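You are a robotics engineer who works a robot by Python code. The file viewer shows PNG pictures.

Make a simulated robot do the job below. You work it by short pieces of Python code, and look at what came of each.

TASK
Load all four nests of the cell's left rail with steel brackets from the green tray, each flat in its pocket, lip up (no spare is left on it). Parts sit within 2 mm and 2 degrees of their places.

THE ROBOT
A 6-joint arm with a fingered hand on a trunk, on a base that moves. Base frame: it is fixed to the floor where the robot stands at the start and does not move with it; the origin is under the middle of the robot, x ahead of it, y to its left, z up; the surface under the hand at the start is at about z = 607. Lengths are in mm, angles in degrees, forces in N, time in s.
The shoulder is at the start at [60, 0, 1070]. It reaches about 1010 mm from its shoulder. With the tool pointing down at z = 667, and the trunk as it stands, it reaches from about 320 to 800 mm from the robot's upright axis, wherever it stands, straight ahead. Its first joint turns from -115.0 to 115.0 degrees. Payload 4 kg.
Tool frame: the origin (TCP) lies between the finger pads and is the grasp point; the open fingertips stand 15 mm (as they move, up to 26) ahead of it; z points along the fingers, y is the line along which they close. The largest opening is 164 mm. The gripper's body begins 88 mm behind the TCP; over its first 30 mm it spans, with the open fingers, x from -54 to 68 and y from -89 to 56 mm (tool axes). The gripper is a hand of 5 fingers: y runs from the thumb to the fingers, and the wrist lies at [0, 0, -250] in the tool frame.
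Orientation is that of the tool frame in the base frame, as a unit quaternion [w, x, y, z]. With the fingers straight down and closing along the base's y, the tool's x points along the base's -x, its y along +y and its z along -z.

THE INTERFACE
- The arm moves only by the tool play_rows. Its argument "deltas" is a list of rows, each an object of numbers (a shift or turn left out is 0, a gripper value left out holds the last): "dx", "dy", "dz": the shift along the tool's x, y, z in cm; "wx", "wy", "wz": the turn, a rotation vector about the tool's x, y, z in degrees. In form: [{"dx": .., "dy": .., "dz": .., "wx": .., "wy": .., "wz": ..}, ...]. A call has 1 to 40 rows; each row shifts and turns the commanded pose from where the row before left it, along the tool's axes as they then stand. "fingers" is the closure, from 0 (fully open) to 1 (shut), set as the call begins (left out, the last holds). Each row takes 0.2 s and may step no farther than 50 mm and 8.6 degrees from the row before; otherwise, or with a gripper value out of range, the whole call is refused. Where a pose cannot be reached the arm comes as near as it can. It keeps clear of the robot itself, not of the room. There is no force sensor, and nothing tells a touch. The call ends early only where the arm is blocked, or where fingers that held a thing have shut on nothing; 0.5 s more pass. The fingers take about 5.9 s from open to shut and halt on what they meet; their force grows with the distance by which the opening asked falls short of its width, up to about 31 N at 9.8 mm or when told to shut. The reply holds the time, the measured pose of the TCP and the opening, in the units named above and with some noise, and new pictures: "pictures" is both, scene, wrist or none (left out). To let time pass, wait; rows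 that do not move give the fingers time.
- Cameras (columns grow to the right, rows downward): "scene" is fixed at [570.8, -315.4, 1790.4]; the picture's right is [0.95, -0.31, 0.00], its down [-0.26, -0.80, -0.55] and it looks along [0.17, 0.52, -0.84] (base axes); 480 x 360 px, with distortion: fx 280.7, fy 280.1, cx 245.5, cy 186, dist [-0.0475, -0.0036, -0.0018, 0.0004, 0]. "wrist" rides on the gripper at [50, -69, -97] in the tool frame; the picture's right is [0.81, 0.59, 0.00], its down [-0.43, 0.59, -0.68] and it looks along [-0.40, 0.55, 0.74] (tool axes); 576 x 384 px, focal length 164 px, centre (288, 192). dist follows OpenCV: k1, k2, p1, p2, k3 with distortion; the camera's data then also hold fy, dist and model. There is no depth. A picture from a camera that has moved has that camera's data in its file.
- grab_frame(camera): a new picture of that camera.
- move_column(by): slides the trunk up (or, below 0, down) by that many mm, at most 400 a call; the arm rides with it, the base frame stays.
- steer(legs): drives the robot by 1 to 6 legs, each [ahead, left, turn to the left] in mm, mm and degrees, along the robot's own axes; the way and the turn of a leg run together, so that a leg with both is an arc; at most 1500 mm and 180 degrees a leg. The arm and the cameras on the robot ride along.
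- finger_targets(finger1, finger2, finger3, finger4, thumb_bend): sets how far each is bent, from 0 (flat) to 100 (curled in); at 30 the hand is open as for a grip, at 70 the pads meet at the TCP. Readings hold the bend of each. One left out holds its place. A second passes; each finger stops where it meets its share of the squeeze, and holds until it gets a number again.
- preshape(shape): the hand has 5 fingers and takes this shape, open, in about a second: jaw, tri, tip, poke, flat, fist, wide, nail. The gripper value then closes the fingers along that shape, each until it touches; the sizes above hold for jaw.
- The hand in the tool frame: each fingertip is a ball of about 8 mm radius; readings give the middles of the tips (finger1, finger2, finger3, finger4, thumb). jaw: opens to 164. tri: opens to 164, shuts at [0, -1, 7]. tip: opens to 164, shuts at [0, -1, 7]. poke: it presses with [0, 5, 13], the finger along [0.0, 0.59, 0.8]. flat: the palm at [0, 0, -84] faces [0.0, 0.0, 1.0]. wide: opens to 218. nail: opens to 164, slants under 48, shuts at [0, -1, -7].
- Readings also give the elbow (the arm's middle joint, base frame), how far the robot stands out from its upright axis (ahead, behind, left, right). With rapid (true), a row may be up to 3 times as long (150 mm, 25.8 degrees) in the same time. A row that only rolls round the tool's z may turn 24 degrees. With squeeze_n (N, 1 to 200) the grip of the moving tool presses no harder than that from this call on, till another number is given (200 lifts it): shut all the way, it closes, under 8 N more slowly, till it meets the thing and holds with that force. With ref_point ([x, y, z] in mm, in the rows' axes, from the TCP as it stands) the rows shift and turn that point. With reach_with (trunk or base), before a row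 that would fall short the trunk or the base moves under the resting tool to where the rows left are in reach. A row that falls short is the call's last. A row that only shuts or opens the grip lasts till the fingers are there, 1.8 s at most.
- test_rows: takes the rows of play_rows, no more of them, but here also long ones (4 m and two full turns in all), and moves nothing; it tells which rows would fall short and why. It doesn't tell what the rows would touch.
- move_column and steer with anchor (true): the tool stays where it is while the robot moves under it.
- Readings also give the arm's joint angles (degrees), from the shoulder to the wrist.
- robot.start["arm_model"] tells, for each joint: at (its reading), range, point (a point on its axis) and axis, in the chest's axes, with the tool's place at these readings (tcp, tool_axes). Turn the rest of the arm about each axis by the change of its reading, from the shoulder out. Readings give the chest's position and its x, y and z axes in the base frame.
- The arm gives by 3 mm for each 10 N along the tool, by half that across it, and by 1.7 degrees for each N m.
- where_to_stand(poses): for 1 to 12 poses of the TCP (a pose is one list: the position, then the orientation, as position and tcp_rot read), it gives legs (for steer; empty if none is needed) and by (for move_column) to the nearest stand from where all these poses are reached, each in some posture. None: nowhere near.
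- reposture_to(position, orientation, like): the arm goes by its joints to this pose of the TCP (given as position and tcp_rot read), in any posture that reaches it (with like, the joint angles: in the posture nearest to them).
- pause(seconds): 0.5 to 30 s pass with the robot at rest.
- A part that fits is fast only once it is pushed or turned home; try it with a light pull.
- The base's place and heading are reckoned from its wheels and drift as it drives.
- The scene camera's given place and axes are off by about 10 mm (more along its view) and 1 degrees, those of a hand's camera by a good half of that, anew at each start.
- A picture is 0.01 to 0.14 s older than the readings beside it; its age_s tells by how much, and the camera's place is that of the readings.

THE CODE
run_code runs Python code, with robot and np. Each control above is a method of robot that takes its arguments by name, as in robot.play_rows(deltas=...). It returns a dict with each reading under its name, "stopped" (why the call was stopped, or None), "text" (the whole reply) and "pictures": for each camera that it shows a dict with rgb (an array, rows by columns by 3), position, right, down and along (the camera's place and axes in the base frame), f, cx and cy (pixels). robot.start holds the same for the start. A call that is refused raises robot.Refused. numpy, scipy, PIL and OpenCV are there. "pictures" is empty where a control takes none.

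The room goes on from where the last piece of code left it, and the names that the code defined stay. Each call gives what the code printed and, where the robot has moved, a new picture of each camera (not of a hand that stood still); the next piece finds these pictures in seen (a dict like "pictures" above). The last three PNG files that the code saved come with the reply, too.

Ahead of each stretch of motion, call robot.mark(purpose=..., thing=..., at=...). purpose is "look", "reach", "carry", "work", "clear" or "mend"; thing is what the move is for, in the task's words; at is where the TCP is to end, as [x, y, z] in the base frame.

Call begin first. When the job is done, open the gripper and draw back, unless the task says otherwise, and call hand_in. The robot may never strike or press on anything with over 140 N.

Request:
begin()

```text
The code runs in /workdir/runs/start0.
t: 0.0
position: [516.8, -51.4, 1145.6]
tcp_rot: [0.001, 0.0, 1.0, -0.001]
grip_width: 163.9
shape: jaw
bend: [30.0, 30.0, 30.0, 30.0, 30.0]
fingertips: [[84.8, -28.2, 7.8], [52.3, 72.8, 7.1], [-53.1, 73.4, 6.5], [-85.7, -28.3, 6.5], [0.1, -89.6, 6.5]]
joint angles: [6.7, 2.2, 0.0, 96.9, 0.0, 80.8, -96.7]
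elbow: [112.0, -5.7, 1419.4]
trunk travel left (down, up): [-598.0, 392.0]
robot x, y, heading: [0.5, -2.4, 0.1]
stands out: [613.0, 308.0, 308.0, 308.0]
chest position: [0.3, 0.3, 1070.6]
chest axes: [[1.0, 0.0, -0.0009], [0.0, 1.0, -0.0007], [0.0009, 0.0007, 1.0]]
at 0 s; pictures: scene, wrist
```

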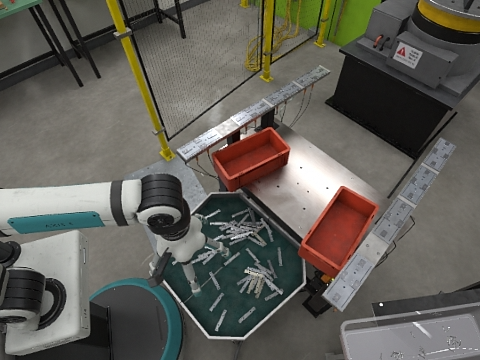

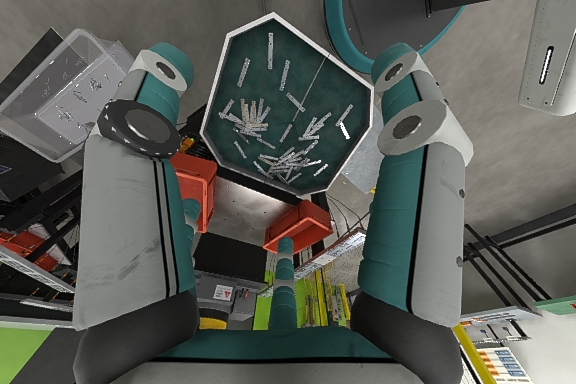

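```python
import numpy as np, cv2
from PIL import Image
s=robot.start
for k,v in s.items():
    if k not in('pictures','text'): print(k,v)
for c,p in s['pictures'].items():
    print(c,{k:v for k,v in p.items() if k!='rgb'})
def save(img,name,sc=1,box=None,interp=cv2.INTER_CUBIC):
    if box is not None:
        x0,y0,x1,y1=box; img=img[y0:y1,x0:x1]
    if sc!=1: img=cv2.resize(img,None,fx=sc,fy=sc,interpolation=interp)
    Image.fromarray(img).save(name)
save(s['pictures']['scene']['rgb'],'a.png',3)
save(s['pictures']['wrist']['rgb'],'b.png',2.5)
save(s['pictures']['scene']['rgb'],'c.png',7,(165,55,345,175))
```

```text
stopped None
t 0.0
position [516.8, -51.4, 1145.6]
tcp_rot [0.001, 0.0, 1.0, -0.001]
grip_width 163.9
shape jaw
bend [30.0, 30.0, 30.0, 30.0, 30.0]
fingertips [[84.8, -28.2, 7.8], [52.3, 72.8, 7.1], [-53.1, 73.4, 6.5], [-85.7, -28.3, 6.5], [0.1, -89.6, 6.5]]
joint angles [6.7, 2.2, 0.0, 96.9, 0.0, 80.8, -96.7]
elbow [112.0, -5.7, 1419.4]
trunk travel left (down, up) [-598.0, 392.0]
robot x, y, heading [0.5, -2.4, 0.1]
stands out [613.0, 308.0, 308.0, 308.0]
chest position [0.3, 0.3, 1070.6]
chest axes [[1.0, 0.0, -0.0009], [0.0, 1.0, -0.0007], [0.0009, 0.0007, 1.0]]
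arm_model {'at': [6.68, 2.15, 0.0, 96.88, 0.0, 80.78, -96.68], 'range': [[-112.0, 112.0], [-18.0, 155.0], [0.0, 0.0], [2.0, 147.0], [-164.0, 164.0], [-81.0, 81.0], [-172.0, 172.0]], 'point': [[59.1, -0.7, -99.6], [59.0, -0.7, 0.4], [62.9, -1.3, 106.1], [110.5, -7.1, 351.5], [243.4, -22.6, 369.8], [513.1, -54.2, 326.8], [513.4, -54.2, 256.8]], 'axis': [[0.0009, 0.0007, -1.0], [0.1163, 0.9932, 0.0008], [0.0, 0.0, 0.0], [0.1163, 0.9932, 0.0008], [0.981, -0.1147, -0.1562], [0.1163, 0.9932, 0.0007], [0.004, 0.0003, -1.0]], 'slides': [False, False, False, False, False, False, False], 'tcp': [514.1, -54.1, 76.8], 'tool_axes': [[-1.0, 0.0, -0.004], [0.0, 1.0, 0.0003], [0.004, 0.0003, -1.0]]}
scene {'position': array([ 570.8, -315.4, 1790.4]), 'right': array([ 0.9504, -0.3111,  0.    ]), 'down': array([-0.2604, -0.7955, -0.5472]), 'along': array([ 0.1702,  0.52  , -0.837 ]), 'f': 280.7, 'cx': 245.5, 'cy': 186.0, 'fy': 280.1, 'dist': array([-0.0475, -0.0036, -0.0018,  0.0004,  0.    ]), 'model': 'radial', 'age_s': 0.134}
wrist {'position': array([ 466.4, -122. , 1243.3]), 'right': array([-0.8092,  0.5876, -0.0031]), 'down': array([0.4302, 0.5961, 0.6781]), 'along': array([ 0.4003,  0.5473, -0.7351]), 'f': 164.1, 'cx': 288.0, 'cy': 192.0, 'age_s': 0.11}
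at 0 s; pictures: a.png, b.png, c.png
```

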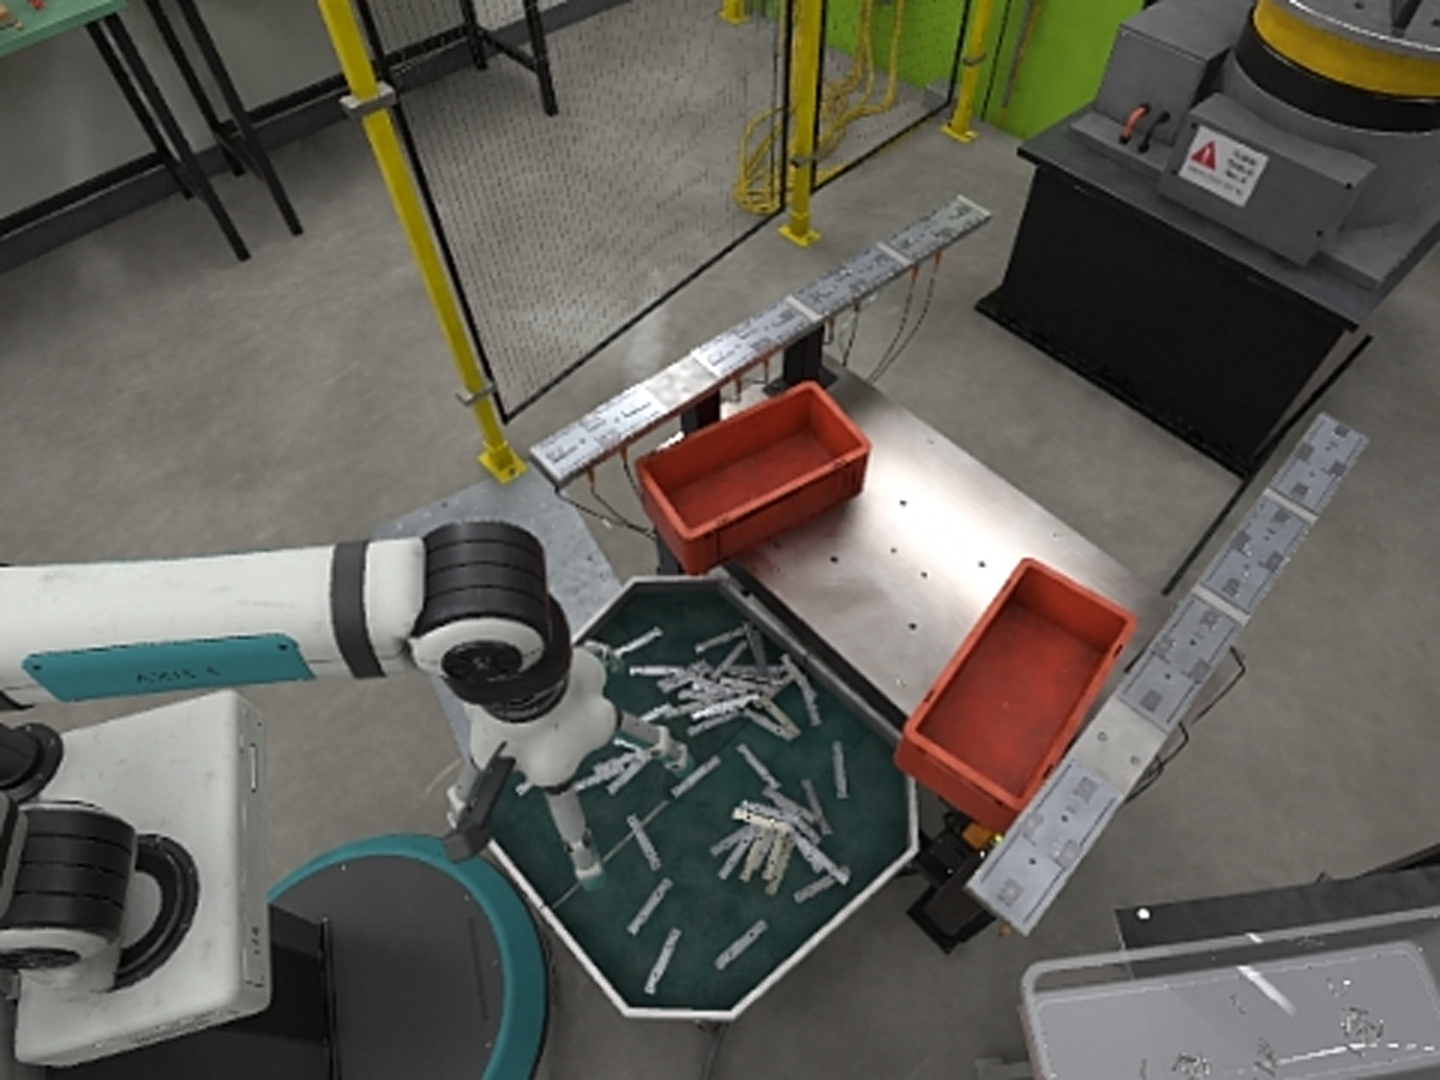

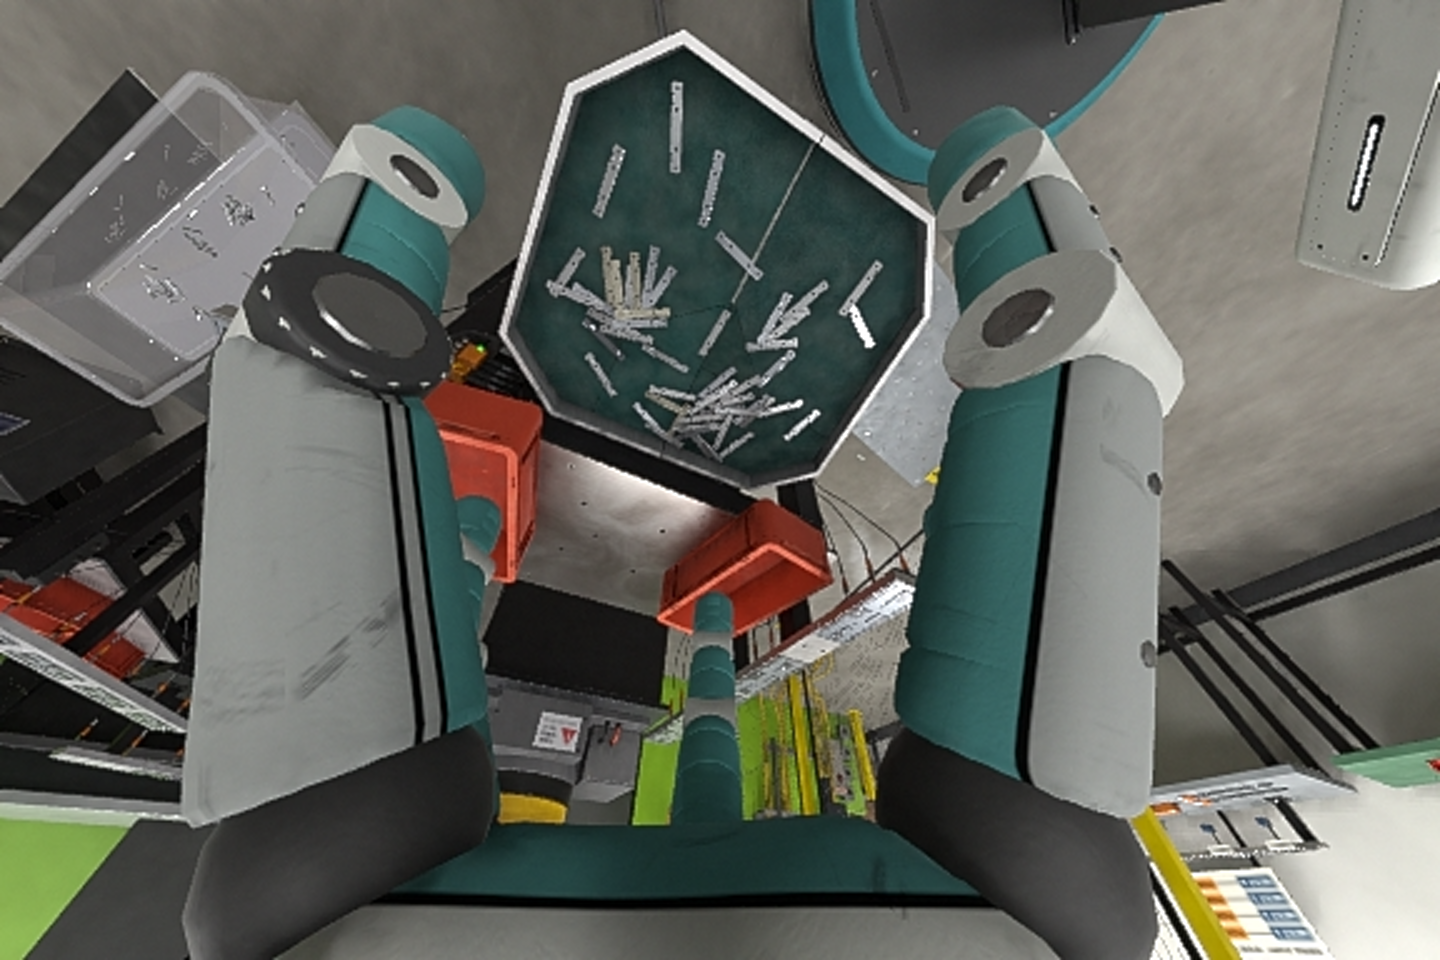

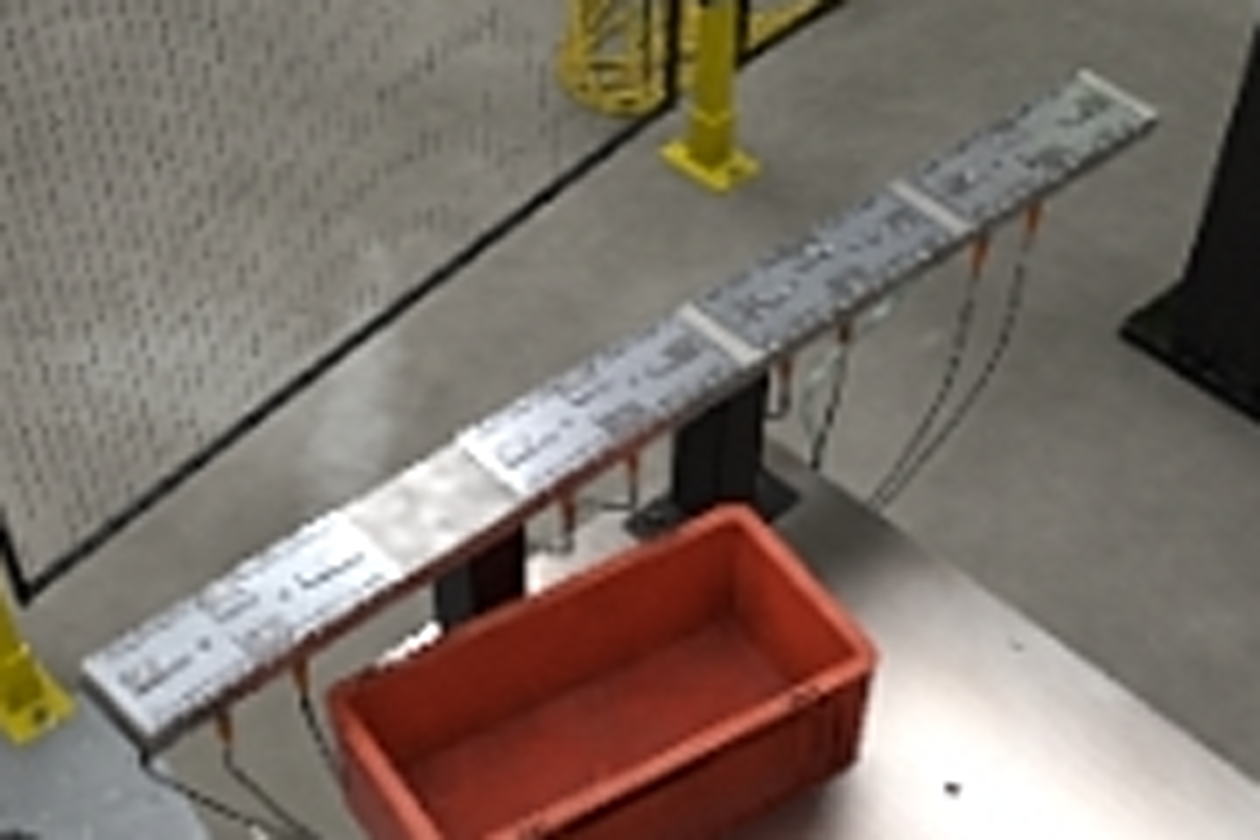

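```python
def grab(cam,n=1):
    ims=[]
    for i in range(n):
        r=robot.grab_frame(camera=cam); p=r['pictures'][cam]; ims.append(p['rgb'].astype(np.float32))
    p=dict(p); p['rgb']=np.clip(np.mean(ims,0)+.5,0,255).astype(np.uint8); p['std']=np.std(ims,0).mean()
    return p
r=robot.grab_frame(camera='scene'); print(r['text']); print(r.keys())
S0=grab('scene',8); W0=grab('wrist',8)
print(S0['std'],W0['std'])
def ray(p,u,v):
    if 'dist' in p:
        K=np.array([[p['f'],0,p['cx']],[0,p.get('fy',p['f']),p['cy']],[0,0,1]])
        x,y=cv2.undistortPoints(np.array([[[u,v]]],float),K,np.array(p['dist']))[0,0]
    else: x=(u-p['cx'])/p['f']; y=(v-p['cy'])/p['f']
    d=x*np.array(p['right'])+y*np.array(p['down'])+np.array(p['along'])
    return np.array(p['position'],float),d/np.linalg.norm(d)
def onz(p,u,v,z):
    o,d=ray(p,u,v); return o+d*(z-o[2])/d[2]
def proj(p,P):
    P=np.atleast_2d(np.array(P,float))-p['position']
    c=np.stack([P@p['right'],P@p['down'],P@p['along']],-1)
    x=c[:,0]/c[:,2]; y=c[:,1]/c[:,2]
    if 'dist' in p:
        k1,k2,p1,p2,k3=p['dist']; r2=x*x+y*y; k=1+k1*r2+k2*r2*r2+k3*r2**3
        x,y=x*k+2*p1*x*y+p2*(r2+2*x*x), y*k+p1*(r2+2*y*y)+2*p2*x*y
    return np.stack([p['cx']+p['f']*x,p['cy']+p.get('fy',p['f'])*y],-1)
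def tri(obs):
    A=np.zeros((3,3));b=np.zeros(3);R=[]
    for p,u,v in obs:
        o,d=ray(p,u,v);M=np.eye(3)-np.outer(d,d);A+=M;b+=M@o;R.append((o,M))
    X=np.linalg.solve(A,b); return X,[float(np.linalg.norm(M@(X-o))) for o,M in R]
save(S0['rgb'],'a.png',8,(310,125,470,320))
save(W0['rgb'],'b.png',6,(190,0,390,210))
save(S0['rgb'],'c.png',7,(145,180,315,350))
```

```text
taken
dict_keys(['stopped', 'text', 'taken', 'pictures'])
0.723097 4.322945
at 0 s; pictures: a.png, b.png, c.png
```

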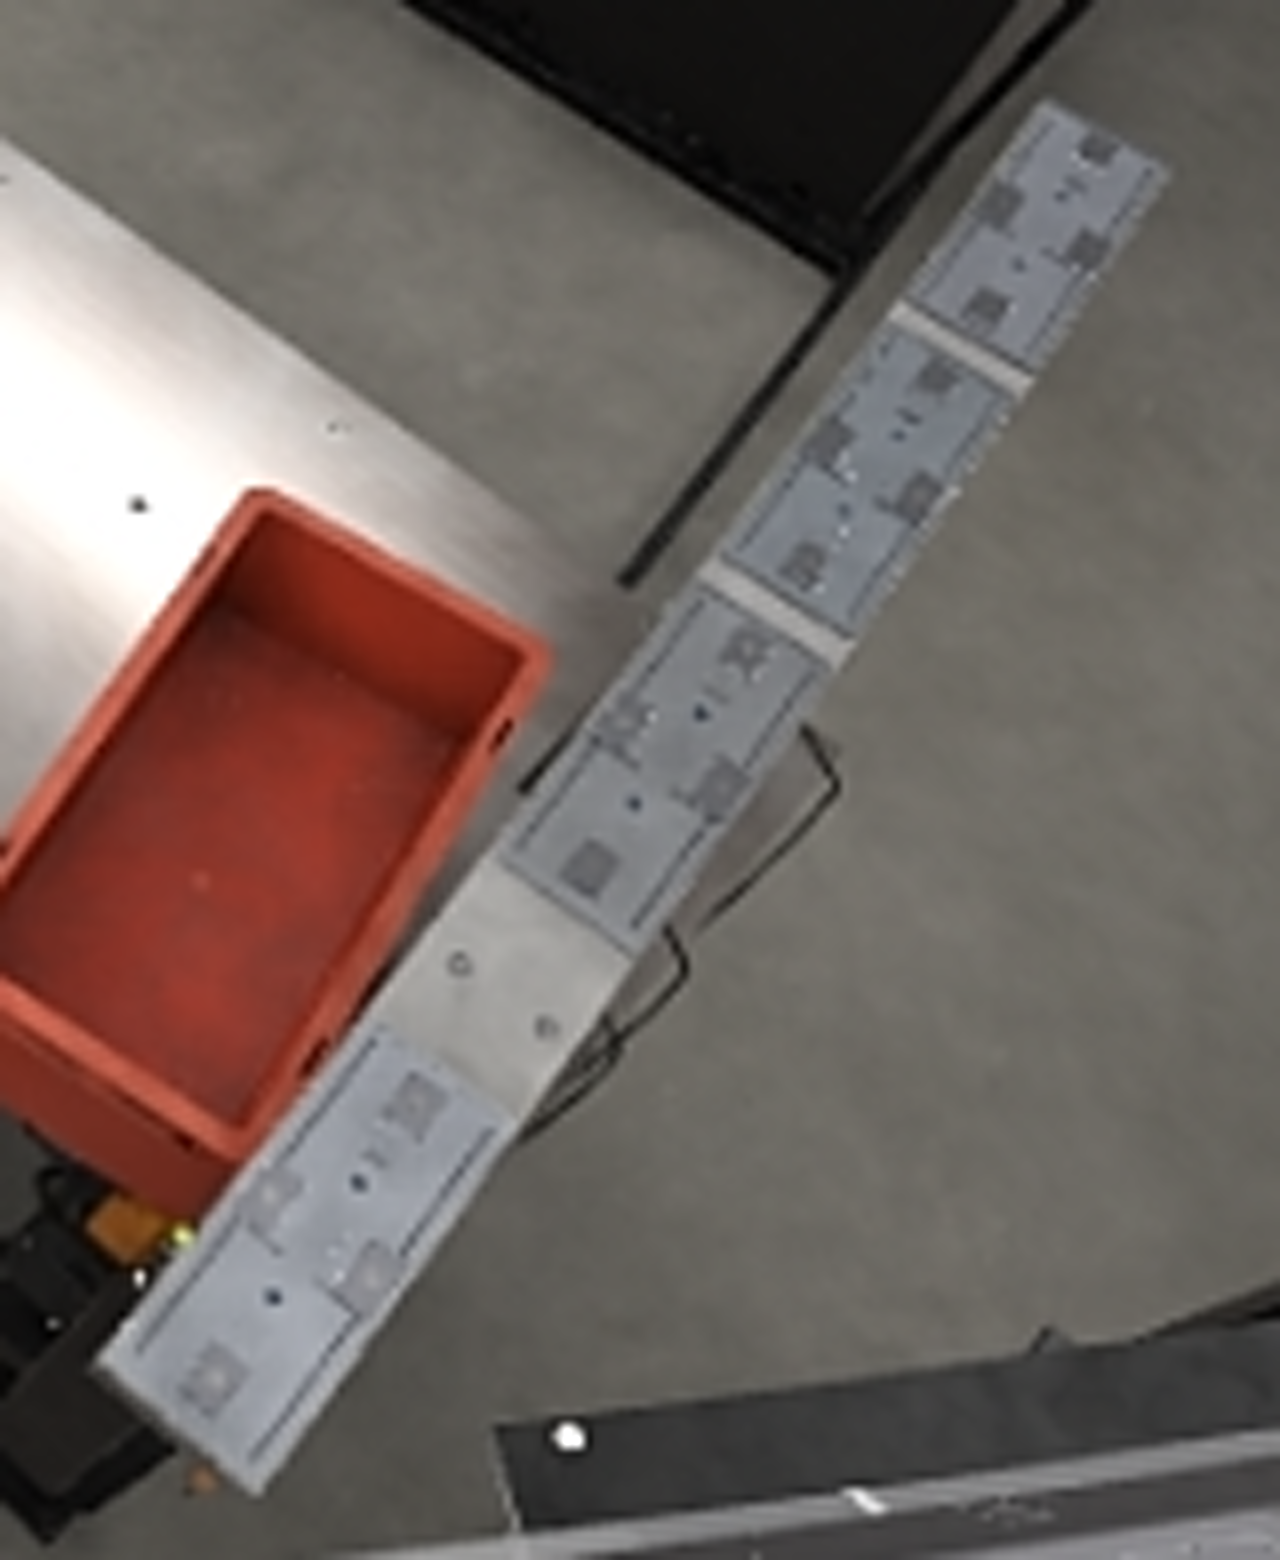

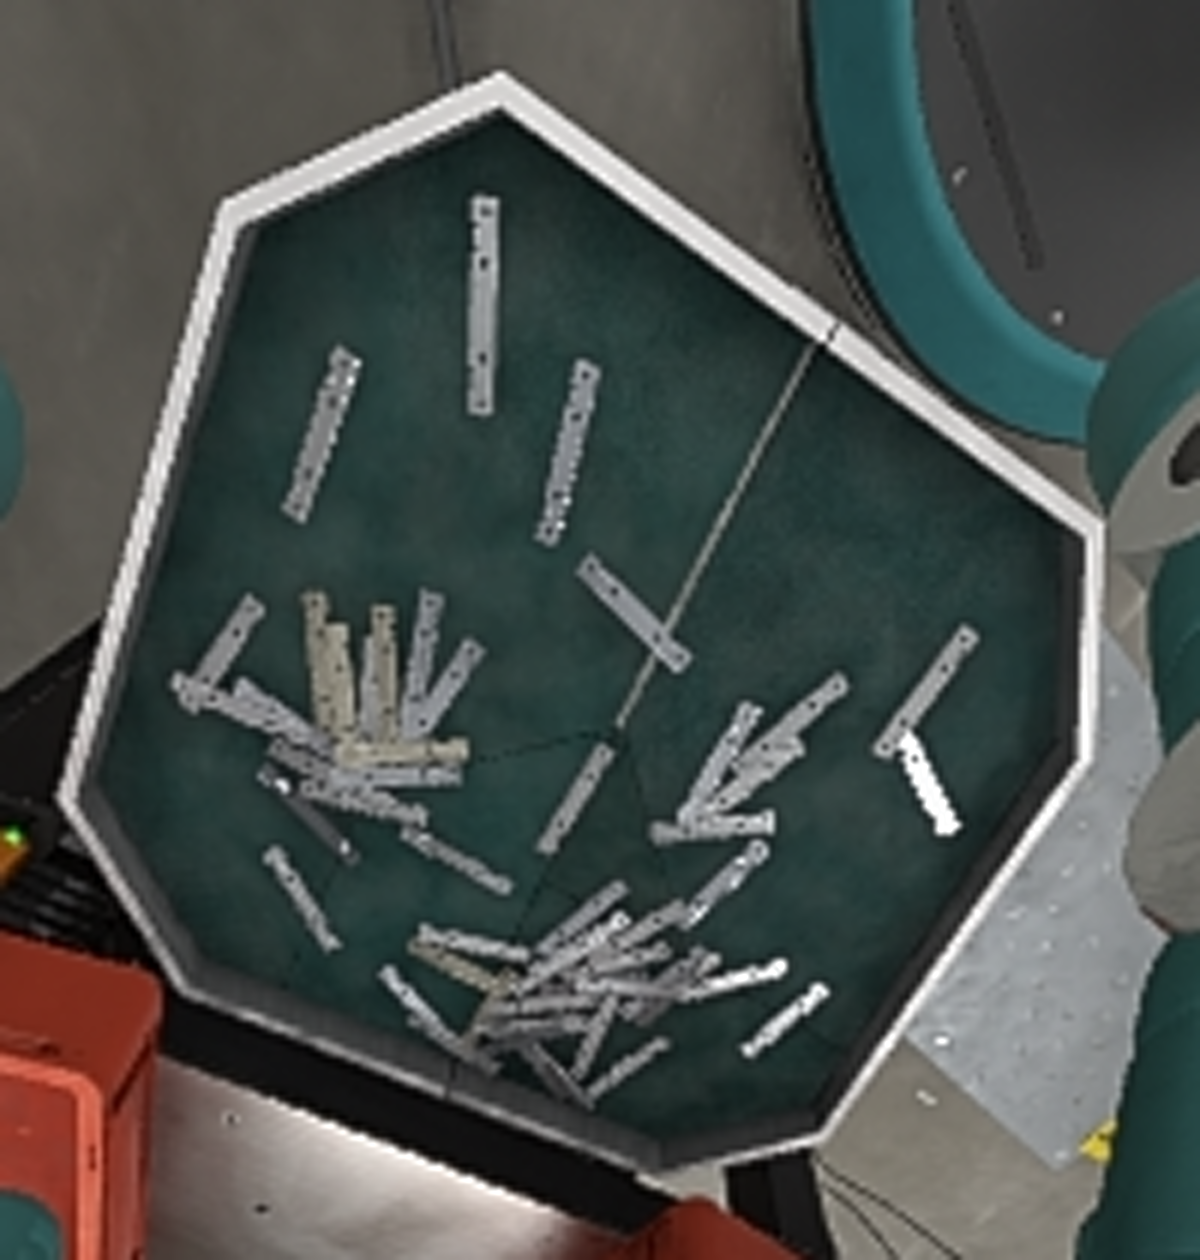

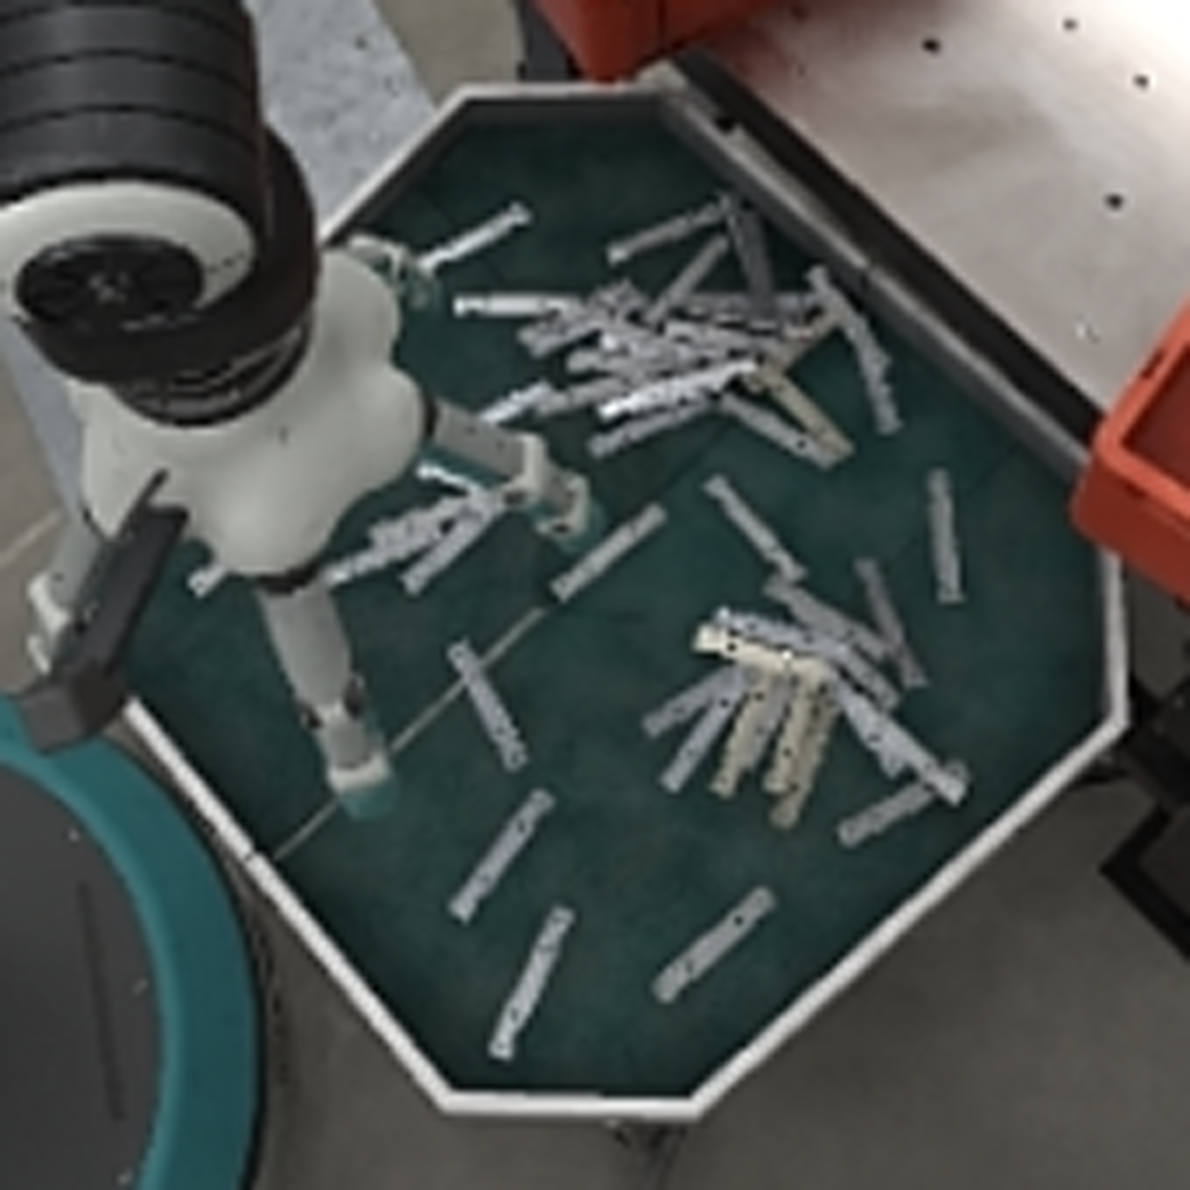

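```python
Ws=lambda x,y:(190+(x+.5)/6-.5,(y+.5)/6-.5)
Ss=lambda x,y:(145+(x+.5)/7-.5,180+(y+.5)/7-.5)
pairs={'A1':((486,198),(498,1058)),'A2':((481,414),(565,910)),'B1':((348,352),(660,998)),'B2':((293,520),(770,893)),'C1':((588,362),(458,916)),'C2':((546,543),(546,792)),'D1':((584,562),(518,768)),'D2':((686,666),(457,646)),'E1':((606,747),(556,594)),'E2':((545,852),(662,510)),
'F1':((270,850),(952,602)),'F2':((335,948),(938,472)),
'rim1':((501,72),(443,1112)),'rim2':((220,203),(700,1118)),'rim3':((58,802),(1128,725)),'rim4':((825,1143),(458,86))}
for k,(w,s_) in pairs.items():
    X,e=tri([(W0,*Ws(*w)),(S0,*Ss(*s_))]); print(k,X.round(1),np.round(e,1), onz(W0,*Ws(*w),609).round(1), onz(S0,*Ss(*s_),609).round(1))
save(W0['rgb'],'a.png',9,(250,200,390,310))
save(S0['rgb'],'b.png',12,(170,100,270,170))
save(S0['rgb'],'c.png',12,(245,55,345,125))
```

```text
A1 [ 497.5 -168.1  575.3] [1.8 1.8] [ 497.5 -164.9  609. ] [ 498.1 -173.   609. ]
A2 [ 554.4 -104.9  580.5] [1.2 1.2] [ 551.4 -104.9  609. ] [ 553.9 -110.7  609. ]
B1 [ 592.9 -166.3  581.1] [2.1 2.1] [ 589.1 -163.   609. ] [ 590.9 -171.1  609. ]
B2 [ 669.8 -132.4  589.2] [3. 3.] [ 665.5 -129.8  609. ] [ 666.5 -137.9  609. ]
C1 [494.6 -88.4 575.8] [1.3 1.3] [494.2 -89.3 609. ] [495.8 -95.4 609. ]
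C2 [562.2 -37.7 583.8] [1.9 1.9] [559.5 -39.4 609. ] [561.4 -45.1 609. ]
D1 [550.3 -17.1 578.7] [2.8 2.8] [547.8 -19.5 609. ] [549.5 -27.  609. ]
D2 [533.1  66.4 577.8] [3. 3.] [530.5  60.6 609. ] [533.5  53.6 609. ]
E1 [599.6  72.9 595.7] [2.5 2.5] [597.2  71.5 609. ] [599.  66. 609.]
E2 [678.4 108.2 587.9] [3.7 3.7] [671.8 104.6 609. ] [676.5  97.  609. ]
F1 [830.9  -6.8 593.1] [3.1 3.1] [823.   -6.6 609. ] [826.6 -13.9 609. ]
F2 [854.9  76.7 587.4] [3.1 3.1] [842.7  73.2 609. ] [849.4  66.5 609. ]
rim1 [ 465.4 -190.5  620.8] [1.5 1.5] [ 466.8 -191.2  609. ] [ 462.9 -189.9  609. ]
rim2 [ 594.4 -234.8  621.6] [1.7 1.7] [ 598.4 -236.1  609. ] [ 593.3 -235.   609. ]
rim3 [ 893.1 -115.6  631.3] [4. 4.] [ 910.8 -111.5  609. ] [ 897.7 -115.6  609. ]
rim4 [628.1 412.3 656.3] [2.9 2.9] [639.1 458.2 609. ] [632.7 440.3 609. ]
at 0 s; pictures: a.png, b.png, c.png
```

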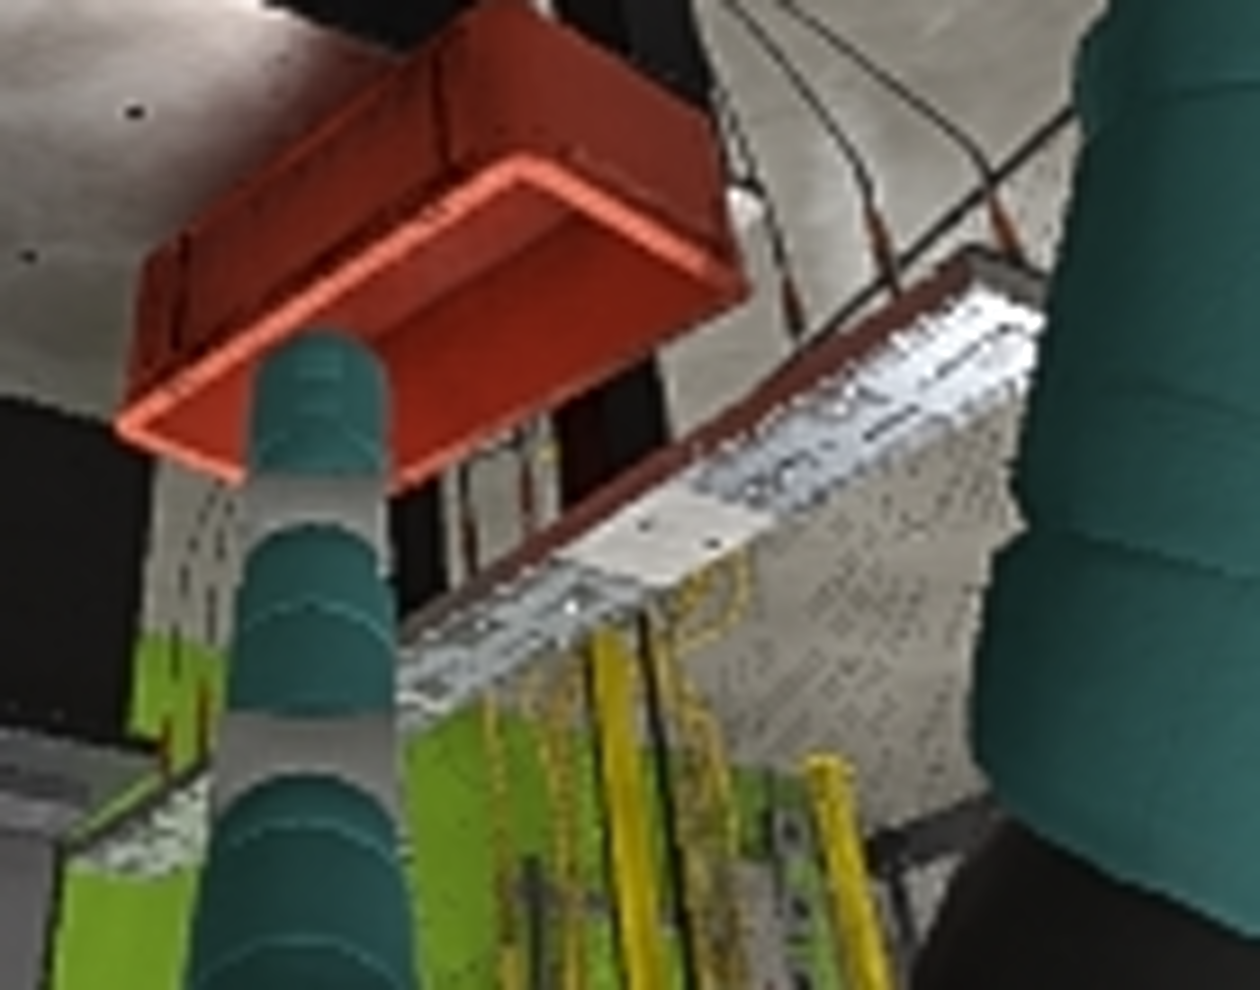

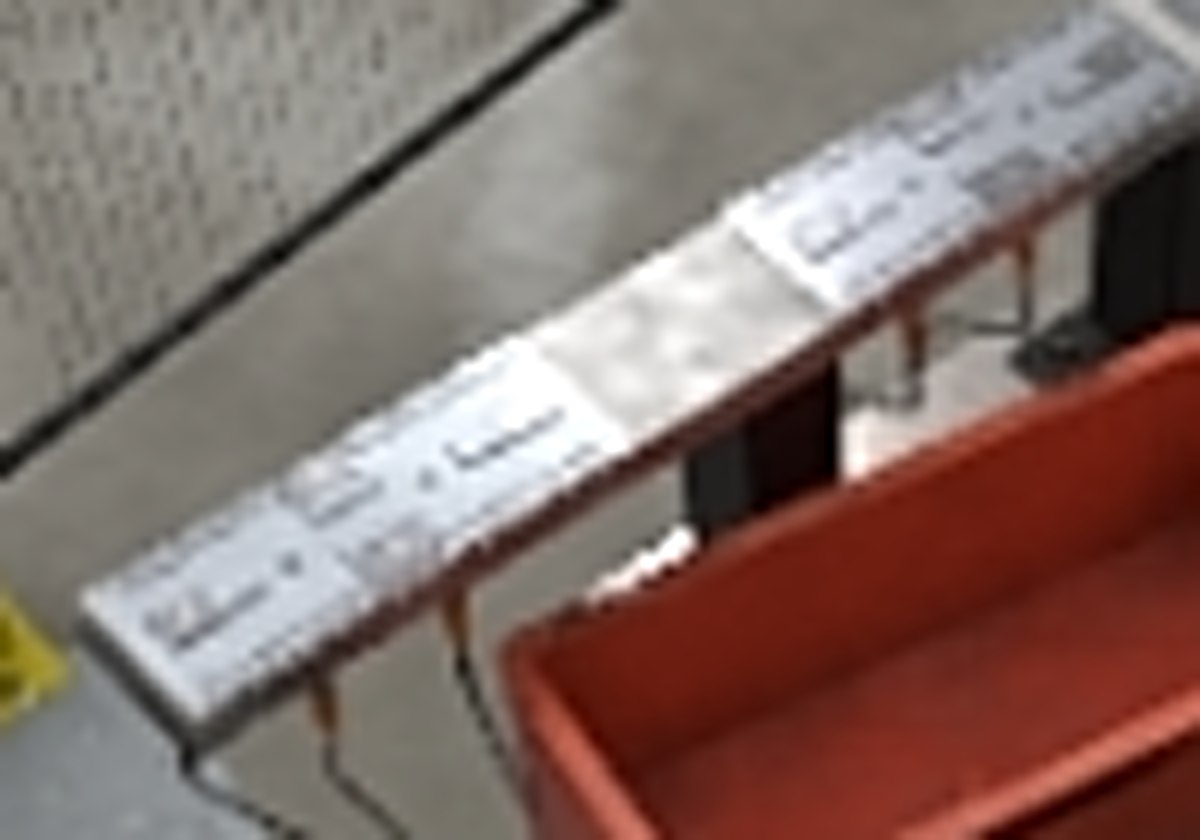

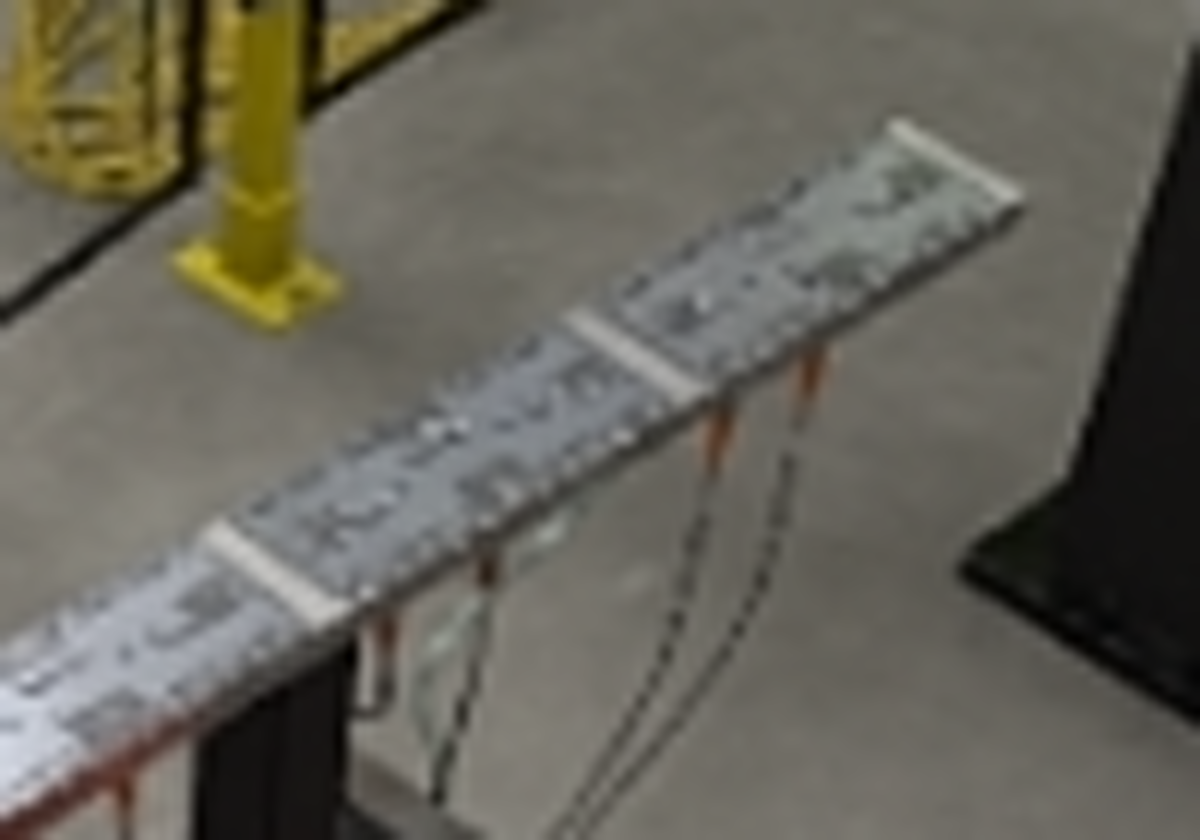

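```python
Wr=lambda x,y:(250+(x+.5)/9-.5,200+(y+.5)/9-.5)
Sb=lambda x,y:(170+(x+.5)/12-.5,100+(y+.5)/12-.5)
Sc=lambda x,y:(245+(x+.5)/12-.5,55+(y+.5)/12-.5)
for k,w,s_ in [('near right',Wr(975,280),Sb(195,722)),('gap1 a',Wr(680,480),Sb(632,447)),('gap1 b',Wr(555,555),Sb(835,315)),('gap1 c',Wr(665,587),Sb(725,215)),('gap1 d',Wr(778,520),Sb(525,335)),('far right',Wr(62,862),Sc(1025,197)),('bin',Wr(520,150),(230.5,180.5)),('bin2',Wr(748,290),(211.5,153)),('bin3',Wr(115,428),(290.3,148.3))]:
    X,e=tri([(W0,*w),(S0,*s_)]); print(k,X.round(1),np.round(e,1))
for z in (880,900,920):
    print(z,[onz(S0,*q,z).round(0) for q in (Sb(195,722),Sb(80,600),Sc(1025,197),Sc(895,120))])
    Sr=lambda x,y:(310+(x+.5)/8-.5,125+(y+.5)/8-.5)
    print(z,[onz(S0,*q,z).round(0) for q in (Sr(97,1362),Sr(257,1497),Sr(1043,97),Sr(1172,172))])
```

```text
near right [560.6 433.7 901.1] [1.2 1.2]
gap1 a [732.8 508.3 903.1] [2.8 2.8]
gap1 b [823.3 549.6 900.3] [1. 1.]
gap1 c [798.  616.7 898.8] [3.8 3.8]
gap1 d [711.  571.7 904.4] [1.7 1.7]
far right [1403.7  794.9  894.6] [0.8 0.8]
bin [712.4 335.9 824.4] [6.4 6.4]
bin2 [676.4 501.4 823.7] [2. 2.]
bin3 [1022.6  418.5  823.3] [2.1 2.1]
880 [array([562., 451., 880.]), array([534., 518., 880.]), array([1417.,  812.,  880.]), array([1388.,  882.,  880.])]
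880 [array([ 855., -210.,  880.]), array([ 891., -275.,  880.]), array([1670.,  229.,  880.]), array([1704.,  160.,  880.])]
900 [array([562., 434., 900.]), array([534., 500., 900.]), array([1399.,  787.,  900.]), array([1370.,  856.,  900.])]
900 [array([ 849., -213.,  900.]), array([ 884., -276.,  900.]), array([1646.,  217.,  900.]), array([1679.,  150.,  900.])]
920 [array([562., 417., 920.]), array([535., 481., 920.]), array([1380.,  762.,  920.]), array([1352.,  830.,  920.])]
920 [array([ 843., -215.,  920.]), array([ 877., -277.,  920.]), array([1622.,  205.,  920.]), array([1654.,  139.,  920.])]
at 0 s; pictures: none, as the robot has not moved
```

```python
S3=lambda x,y:((x+.5)/3-.5,(y+.5)/3-.5)
for k,q,z in [('post1',(502,465),0),('post1 near',(503,483),0),('post1 right',(528,466),0),('post2',(798,235),0),('post3',(958,132),0),('fence bottom a',(507,422),100),('fence b',(785,210),100),('plate a',(372,535),0),('plate b',(535,462),0),('plate c',(620,585),0),('plate d',(460,750),0),('pedestal a',(975,305),0),('pedestal b',(1250,478),0),('table corner far left',(835,362),700),('table right',(1170,600),700),('table near',(725,560),700),('leg',(665,570),0),('leg',(665,570),600),('green table leg',(243,258),0),('green table leg',(297,233),0),('base',(553,1000),250),('base',(400,833),250),('clear bin',(1025,965),700)]:
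    print(k,onz(S0,*S3(*q),z).round(0))
def ortho(p,z,x0,x1,y0,y1,res,yaw=0,org=(0,0)):
    xs=np.arange(x0,x1,res); ys=np.arange(y1,y0,-res)
    X,Y=np.meshgrid(xs,ys); c,s_=np.cos(np.radians(yaw)),np.sin(np.radians(yaw))
    P=np.stack([org[0]+c*X-s_*Y,org[1]+s_*X+c*Y,np.full_like(X,z,dtype=float)],-1).reshape(-1,3)
    uv=proj(p,P); back=((P-p['position'])@p['along'])<=0; uv[back]=-10
    uv=uv.reshape(*X.shape,2).astype(np.float32)
    return cv2.remap(p['rgb'],uv[...,0],uv[...,1],cv2.INTER_CUBIC)
save(ortho(S0,900,0,1800,-400,1400,1.5),'a.png')
save(np.vstack([ortho(S0,900,-20,930,-60,60,0.6,23,(548,467)),ortho(S0,900,-20,930,-60,60,0.6,28.2,(866,-245))]),'b.png')
from scipy.spatial.transform import Rotation as Rot
def Rdown(yaw): return Rot.from_euler('z',yaw,degrees=True)*Rot.from_quat([0,1,0,0])
def q_of(R): x,y,z,w=R.as_quat(); return [float(w),float(x),float(y),float(z)]
def R_of(q): return Rot.from_quat([q[1],q[2],q[3],q[0]])
for N in [(635,504),(895,615),(1090,697),(1285,780)]:
    print(N,robot.where_to_stand(poses=[[*N,905,*q_of(Rdown(23))],[*N,1000,*q_of(Rdown(23))]])['text'])
```

```text
post1 [ 415. 1293.    0.]
post1 near [ 407. 1229.    0.]
post1 right [ 483. 1266.    0.]
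post2 [1544. 1994.    0.]
post3 [2366. 2416.    0.]
fence bottom a [ 461. 1348.  100.]
fence b [1496. 2004.  100.]
plate a [  50. 1165.    0.]
plate b [ 504. 1275.    0.]
plate c [632. 814.  -0.]
plate d [188. 504.   0.]
pedestal a [1957. 1483.    0.]
pedestal b [2364.  609.   -0.]
table corner far left [1097.  717.  700.]
table right [1393.   86.  700.]
table near [774. 366. 700.]
leg [751. 822.   0.]
leg [691. 441. 600.]
green table leg [-290. 2492.    0.]
green table leg [-106. 2571.    0.]
base [323. -92. 250.]
base [113. 264. 250.]
clear bin [ 938. -296.  700.]
(635, 504) legs: [[75.0, 375.0, 0.0]]
by: 0.0
(895, 615) legs: [[300.0, 600.0, 0.0]]
by: 0.0
(1090, 697) legs: [[525.0, 900.0, 0.0]]
by: 0.0
(1285, 780) legs: [[675.0, 975.0, 0.0]]
by: 0.0
at 0 s; pictures: scene, wrist, a.png, b.png
```

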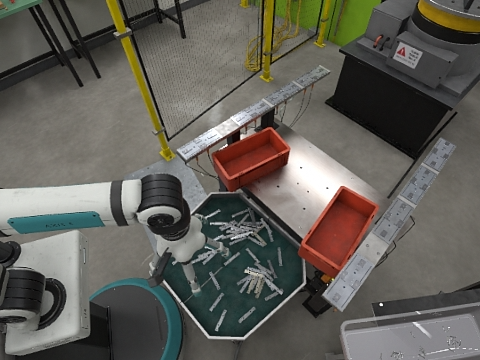

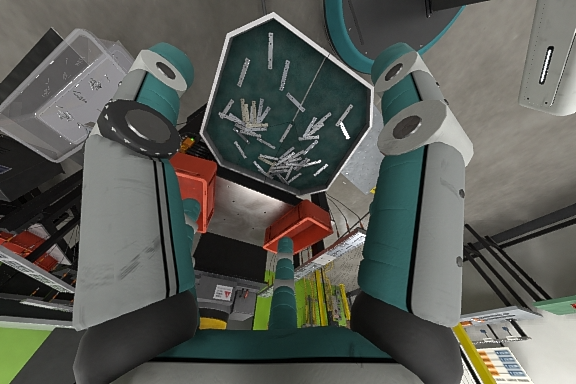

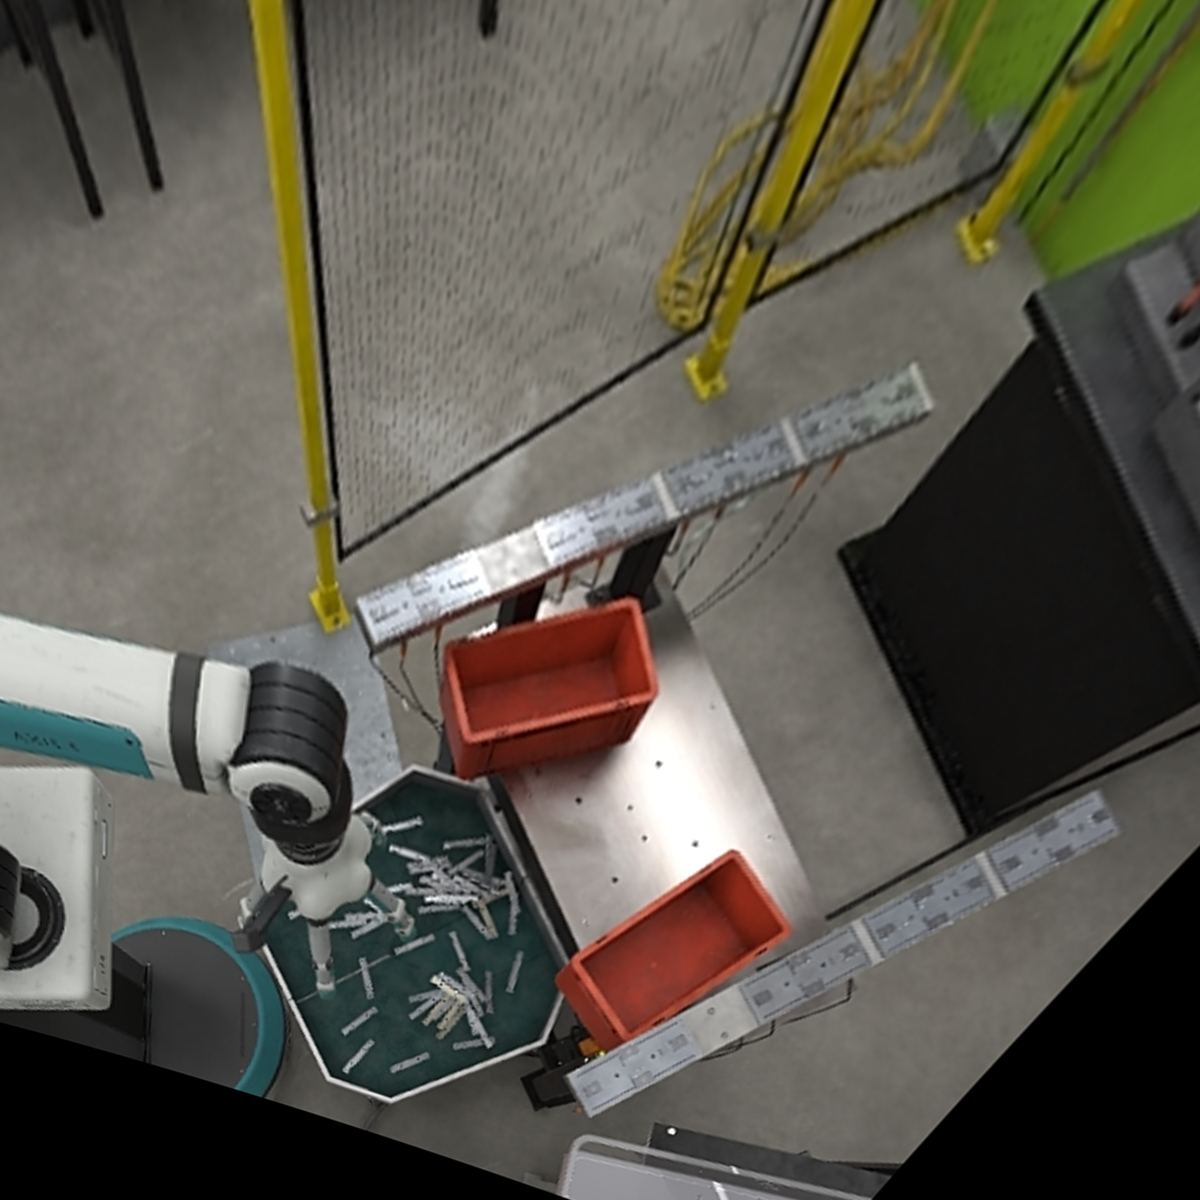

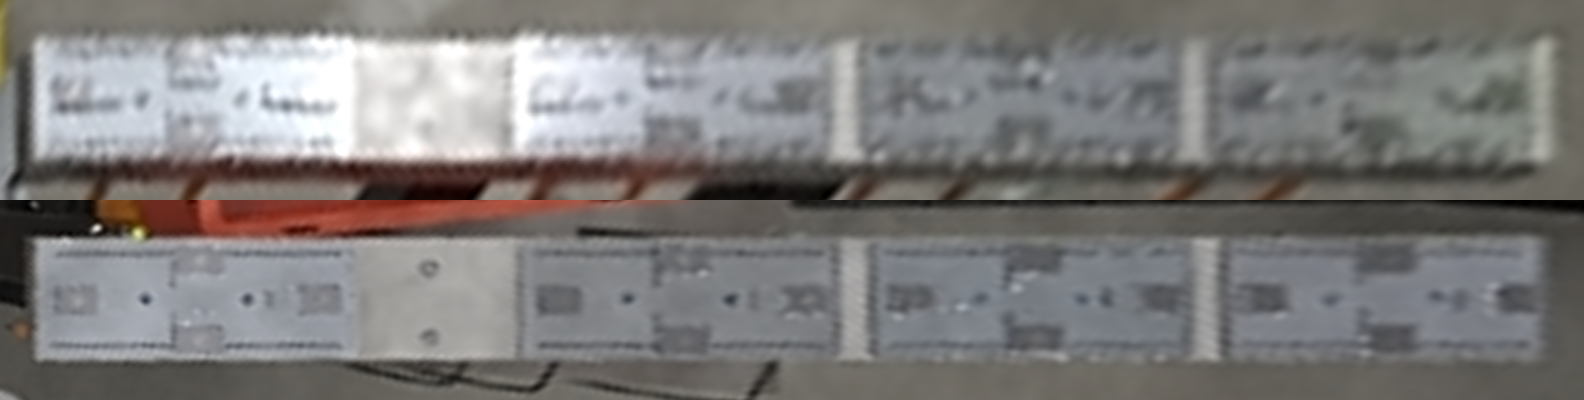

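```python
ST={'r':robot.start}
CMD={'p':np.array(robot.start['position'],float),'R':R_of(robot.start['tcp_rot'])}
def show(r,keys=('t','stopped','position','tcp_rot','grip_width','bend','fingertips','joint angles','robot x, y, heading','chest position')):
    ST['r']=r
    for k in keys:
        if k in r: print(k,r[k])
def yaw_of(R):
    m=R.as_matrix(); return np.degrees(np.arctan2(-m[1,0],-m[0,0]))
def rows_from(poses,p0=None,R0=None):
    p=CMD['p'].copy() if p0 is None else p0; R=CMD['R'] if R0 is None else R0; rows=[]
    for pn,Rn in poses:
        d=R.inv().apply(np.array(pn)-p)/10; w=(R.inv()*Rn).as_rotvec(degrees=True)
        rows.append(dict(dx=float(d[0]),dy=float(d[1]),dz=float(d[2]),wx=float(w[0]),wy=float(w[1]),wz=float(w[2]))); p=np.array(pn,float);R=Rn
    return rows
def path(pts,yaw1=None,step=40,astep=7.5,ease=True,round_=40,yr=(0,1),nmin=1):
    # smooth way through pts (corners rounded); the yaw runs with the way
    P=[CMD['p'].copy()]+[np.array(q,float) for q in pts]; D=[P[0]]
    for i in range(1,len(P)-1):
        a,b,c=P[i-1],P[i],P[i+1]; la,lc=np.linalg.norm(a-b),np.linalg.norm(c-b)
        s0=b+(a-b)*min(round_/la,.5); s1=b+(c-b)*min(round_/lc,.5)
        for t in np.linspace(0,1,15): D.append((1-t)**2*s0+2*t*(1-t)*b+t*t*s1)
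    D.append(P[-1]); D=np.array(D); L=np.r_[0,np.cumsum(np.linalg.norm(np.diff(D,axis=0),axis=1)+1e-9)]
    y0=CMD.get('yaw',yaw_of(CMD['R'])); y1=y0 if yaw1 is None else yaw1
    for n in range(nmin,200):
        v=np.ones(n)
        if ease and n>=4:
            for i,f in enumerate((.4,.75)): v[i]=min(v[i],f); v[-1-i]=min(v[-1-i],f)
        u=np.cumsum(v)/v.sum(); uy=np.clip((u-yr[0])/(yr[1]-yr[0]),0,1)
        if np.diff(np.r_[0,u]).max()*L[-1]<=step and np.diff(np.r_[0,uy]).max()*abs(y1-y0)<=astep: break
    return [(np.array([np.interp(t*L[-1],L,D[:,k]) for k in range(3)]),Rdown(y0+(y1-y0)*ty)) for t,ty in zip(u,uy)],y1
def go(pts,yaw=None,test=False,quiet=False,step=40,astep=7.5,ease=True,round_=40,yr=(0,1),nmin=1,**kw):
    ps,y1=path(pts,yaw,step,astep,ease,round_,yr,nmin); rows=rows_from(ps)
    if test: print(len(rows),robot.test_rows(deltas=rows)['text']); return
    r=robot.play_rows(deltas=rows,**kw)
    CMD['p'],CMD['R'],CMD['yaw']=ps[-1][0].copy(),ps[-1][1],y1
    show(r); print('rows',len(rows),'err',(np.array(r['position'])-CMD['p']).round(1),'yaw',round(yaw_of(R_of(r['tcp_rot'])),2))
    return r
robot.mark(purpose='reach',thing='steel bracket in the green tray',at=[525,-135,610])
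r=robot.preshape(shape='nail'); print(r['text']); ST['r']=r
```

```text
t: 0.9
position: [516.6, -51.2, 1145.8]
tcp_rot: [0.001, 0.0, 1.0, -0.001]
grip_width: 163.9
shape: nail
bend: [0.0, 30.0, 30.0, 0.0, 22.0]
fingertips: [[111.0, -36.5, -8.7], [52.3, 72.8, 7.1], [-53.1, 73.4, 6.5], [-111.2, -35.7, -9.5], [0.1, -89.6, 6.5]]
joint angles: [6.6, 2.1, 0.0, 96.9, -0.1, 80.9, -96.6]
elbow: [112.0, -5.7, 1419.4]
trunk travel left (down, up): [-598.0, 392.0]
robot x, y, heading: [0.5, -2.4, 0.1]
stands out: [641.0, 308.0, 308.0, 308.0]
chest position: [0.3, 0.4, 1070.6]
chest axes: [[1.0, 0.0, -0.0009], [0.0, 1.0, -0.0007], [0.0009, 0.0007, 1.0]]
at 1 s; pictures: scene, wrist
```

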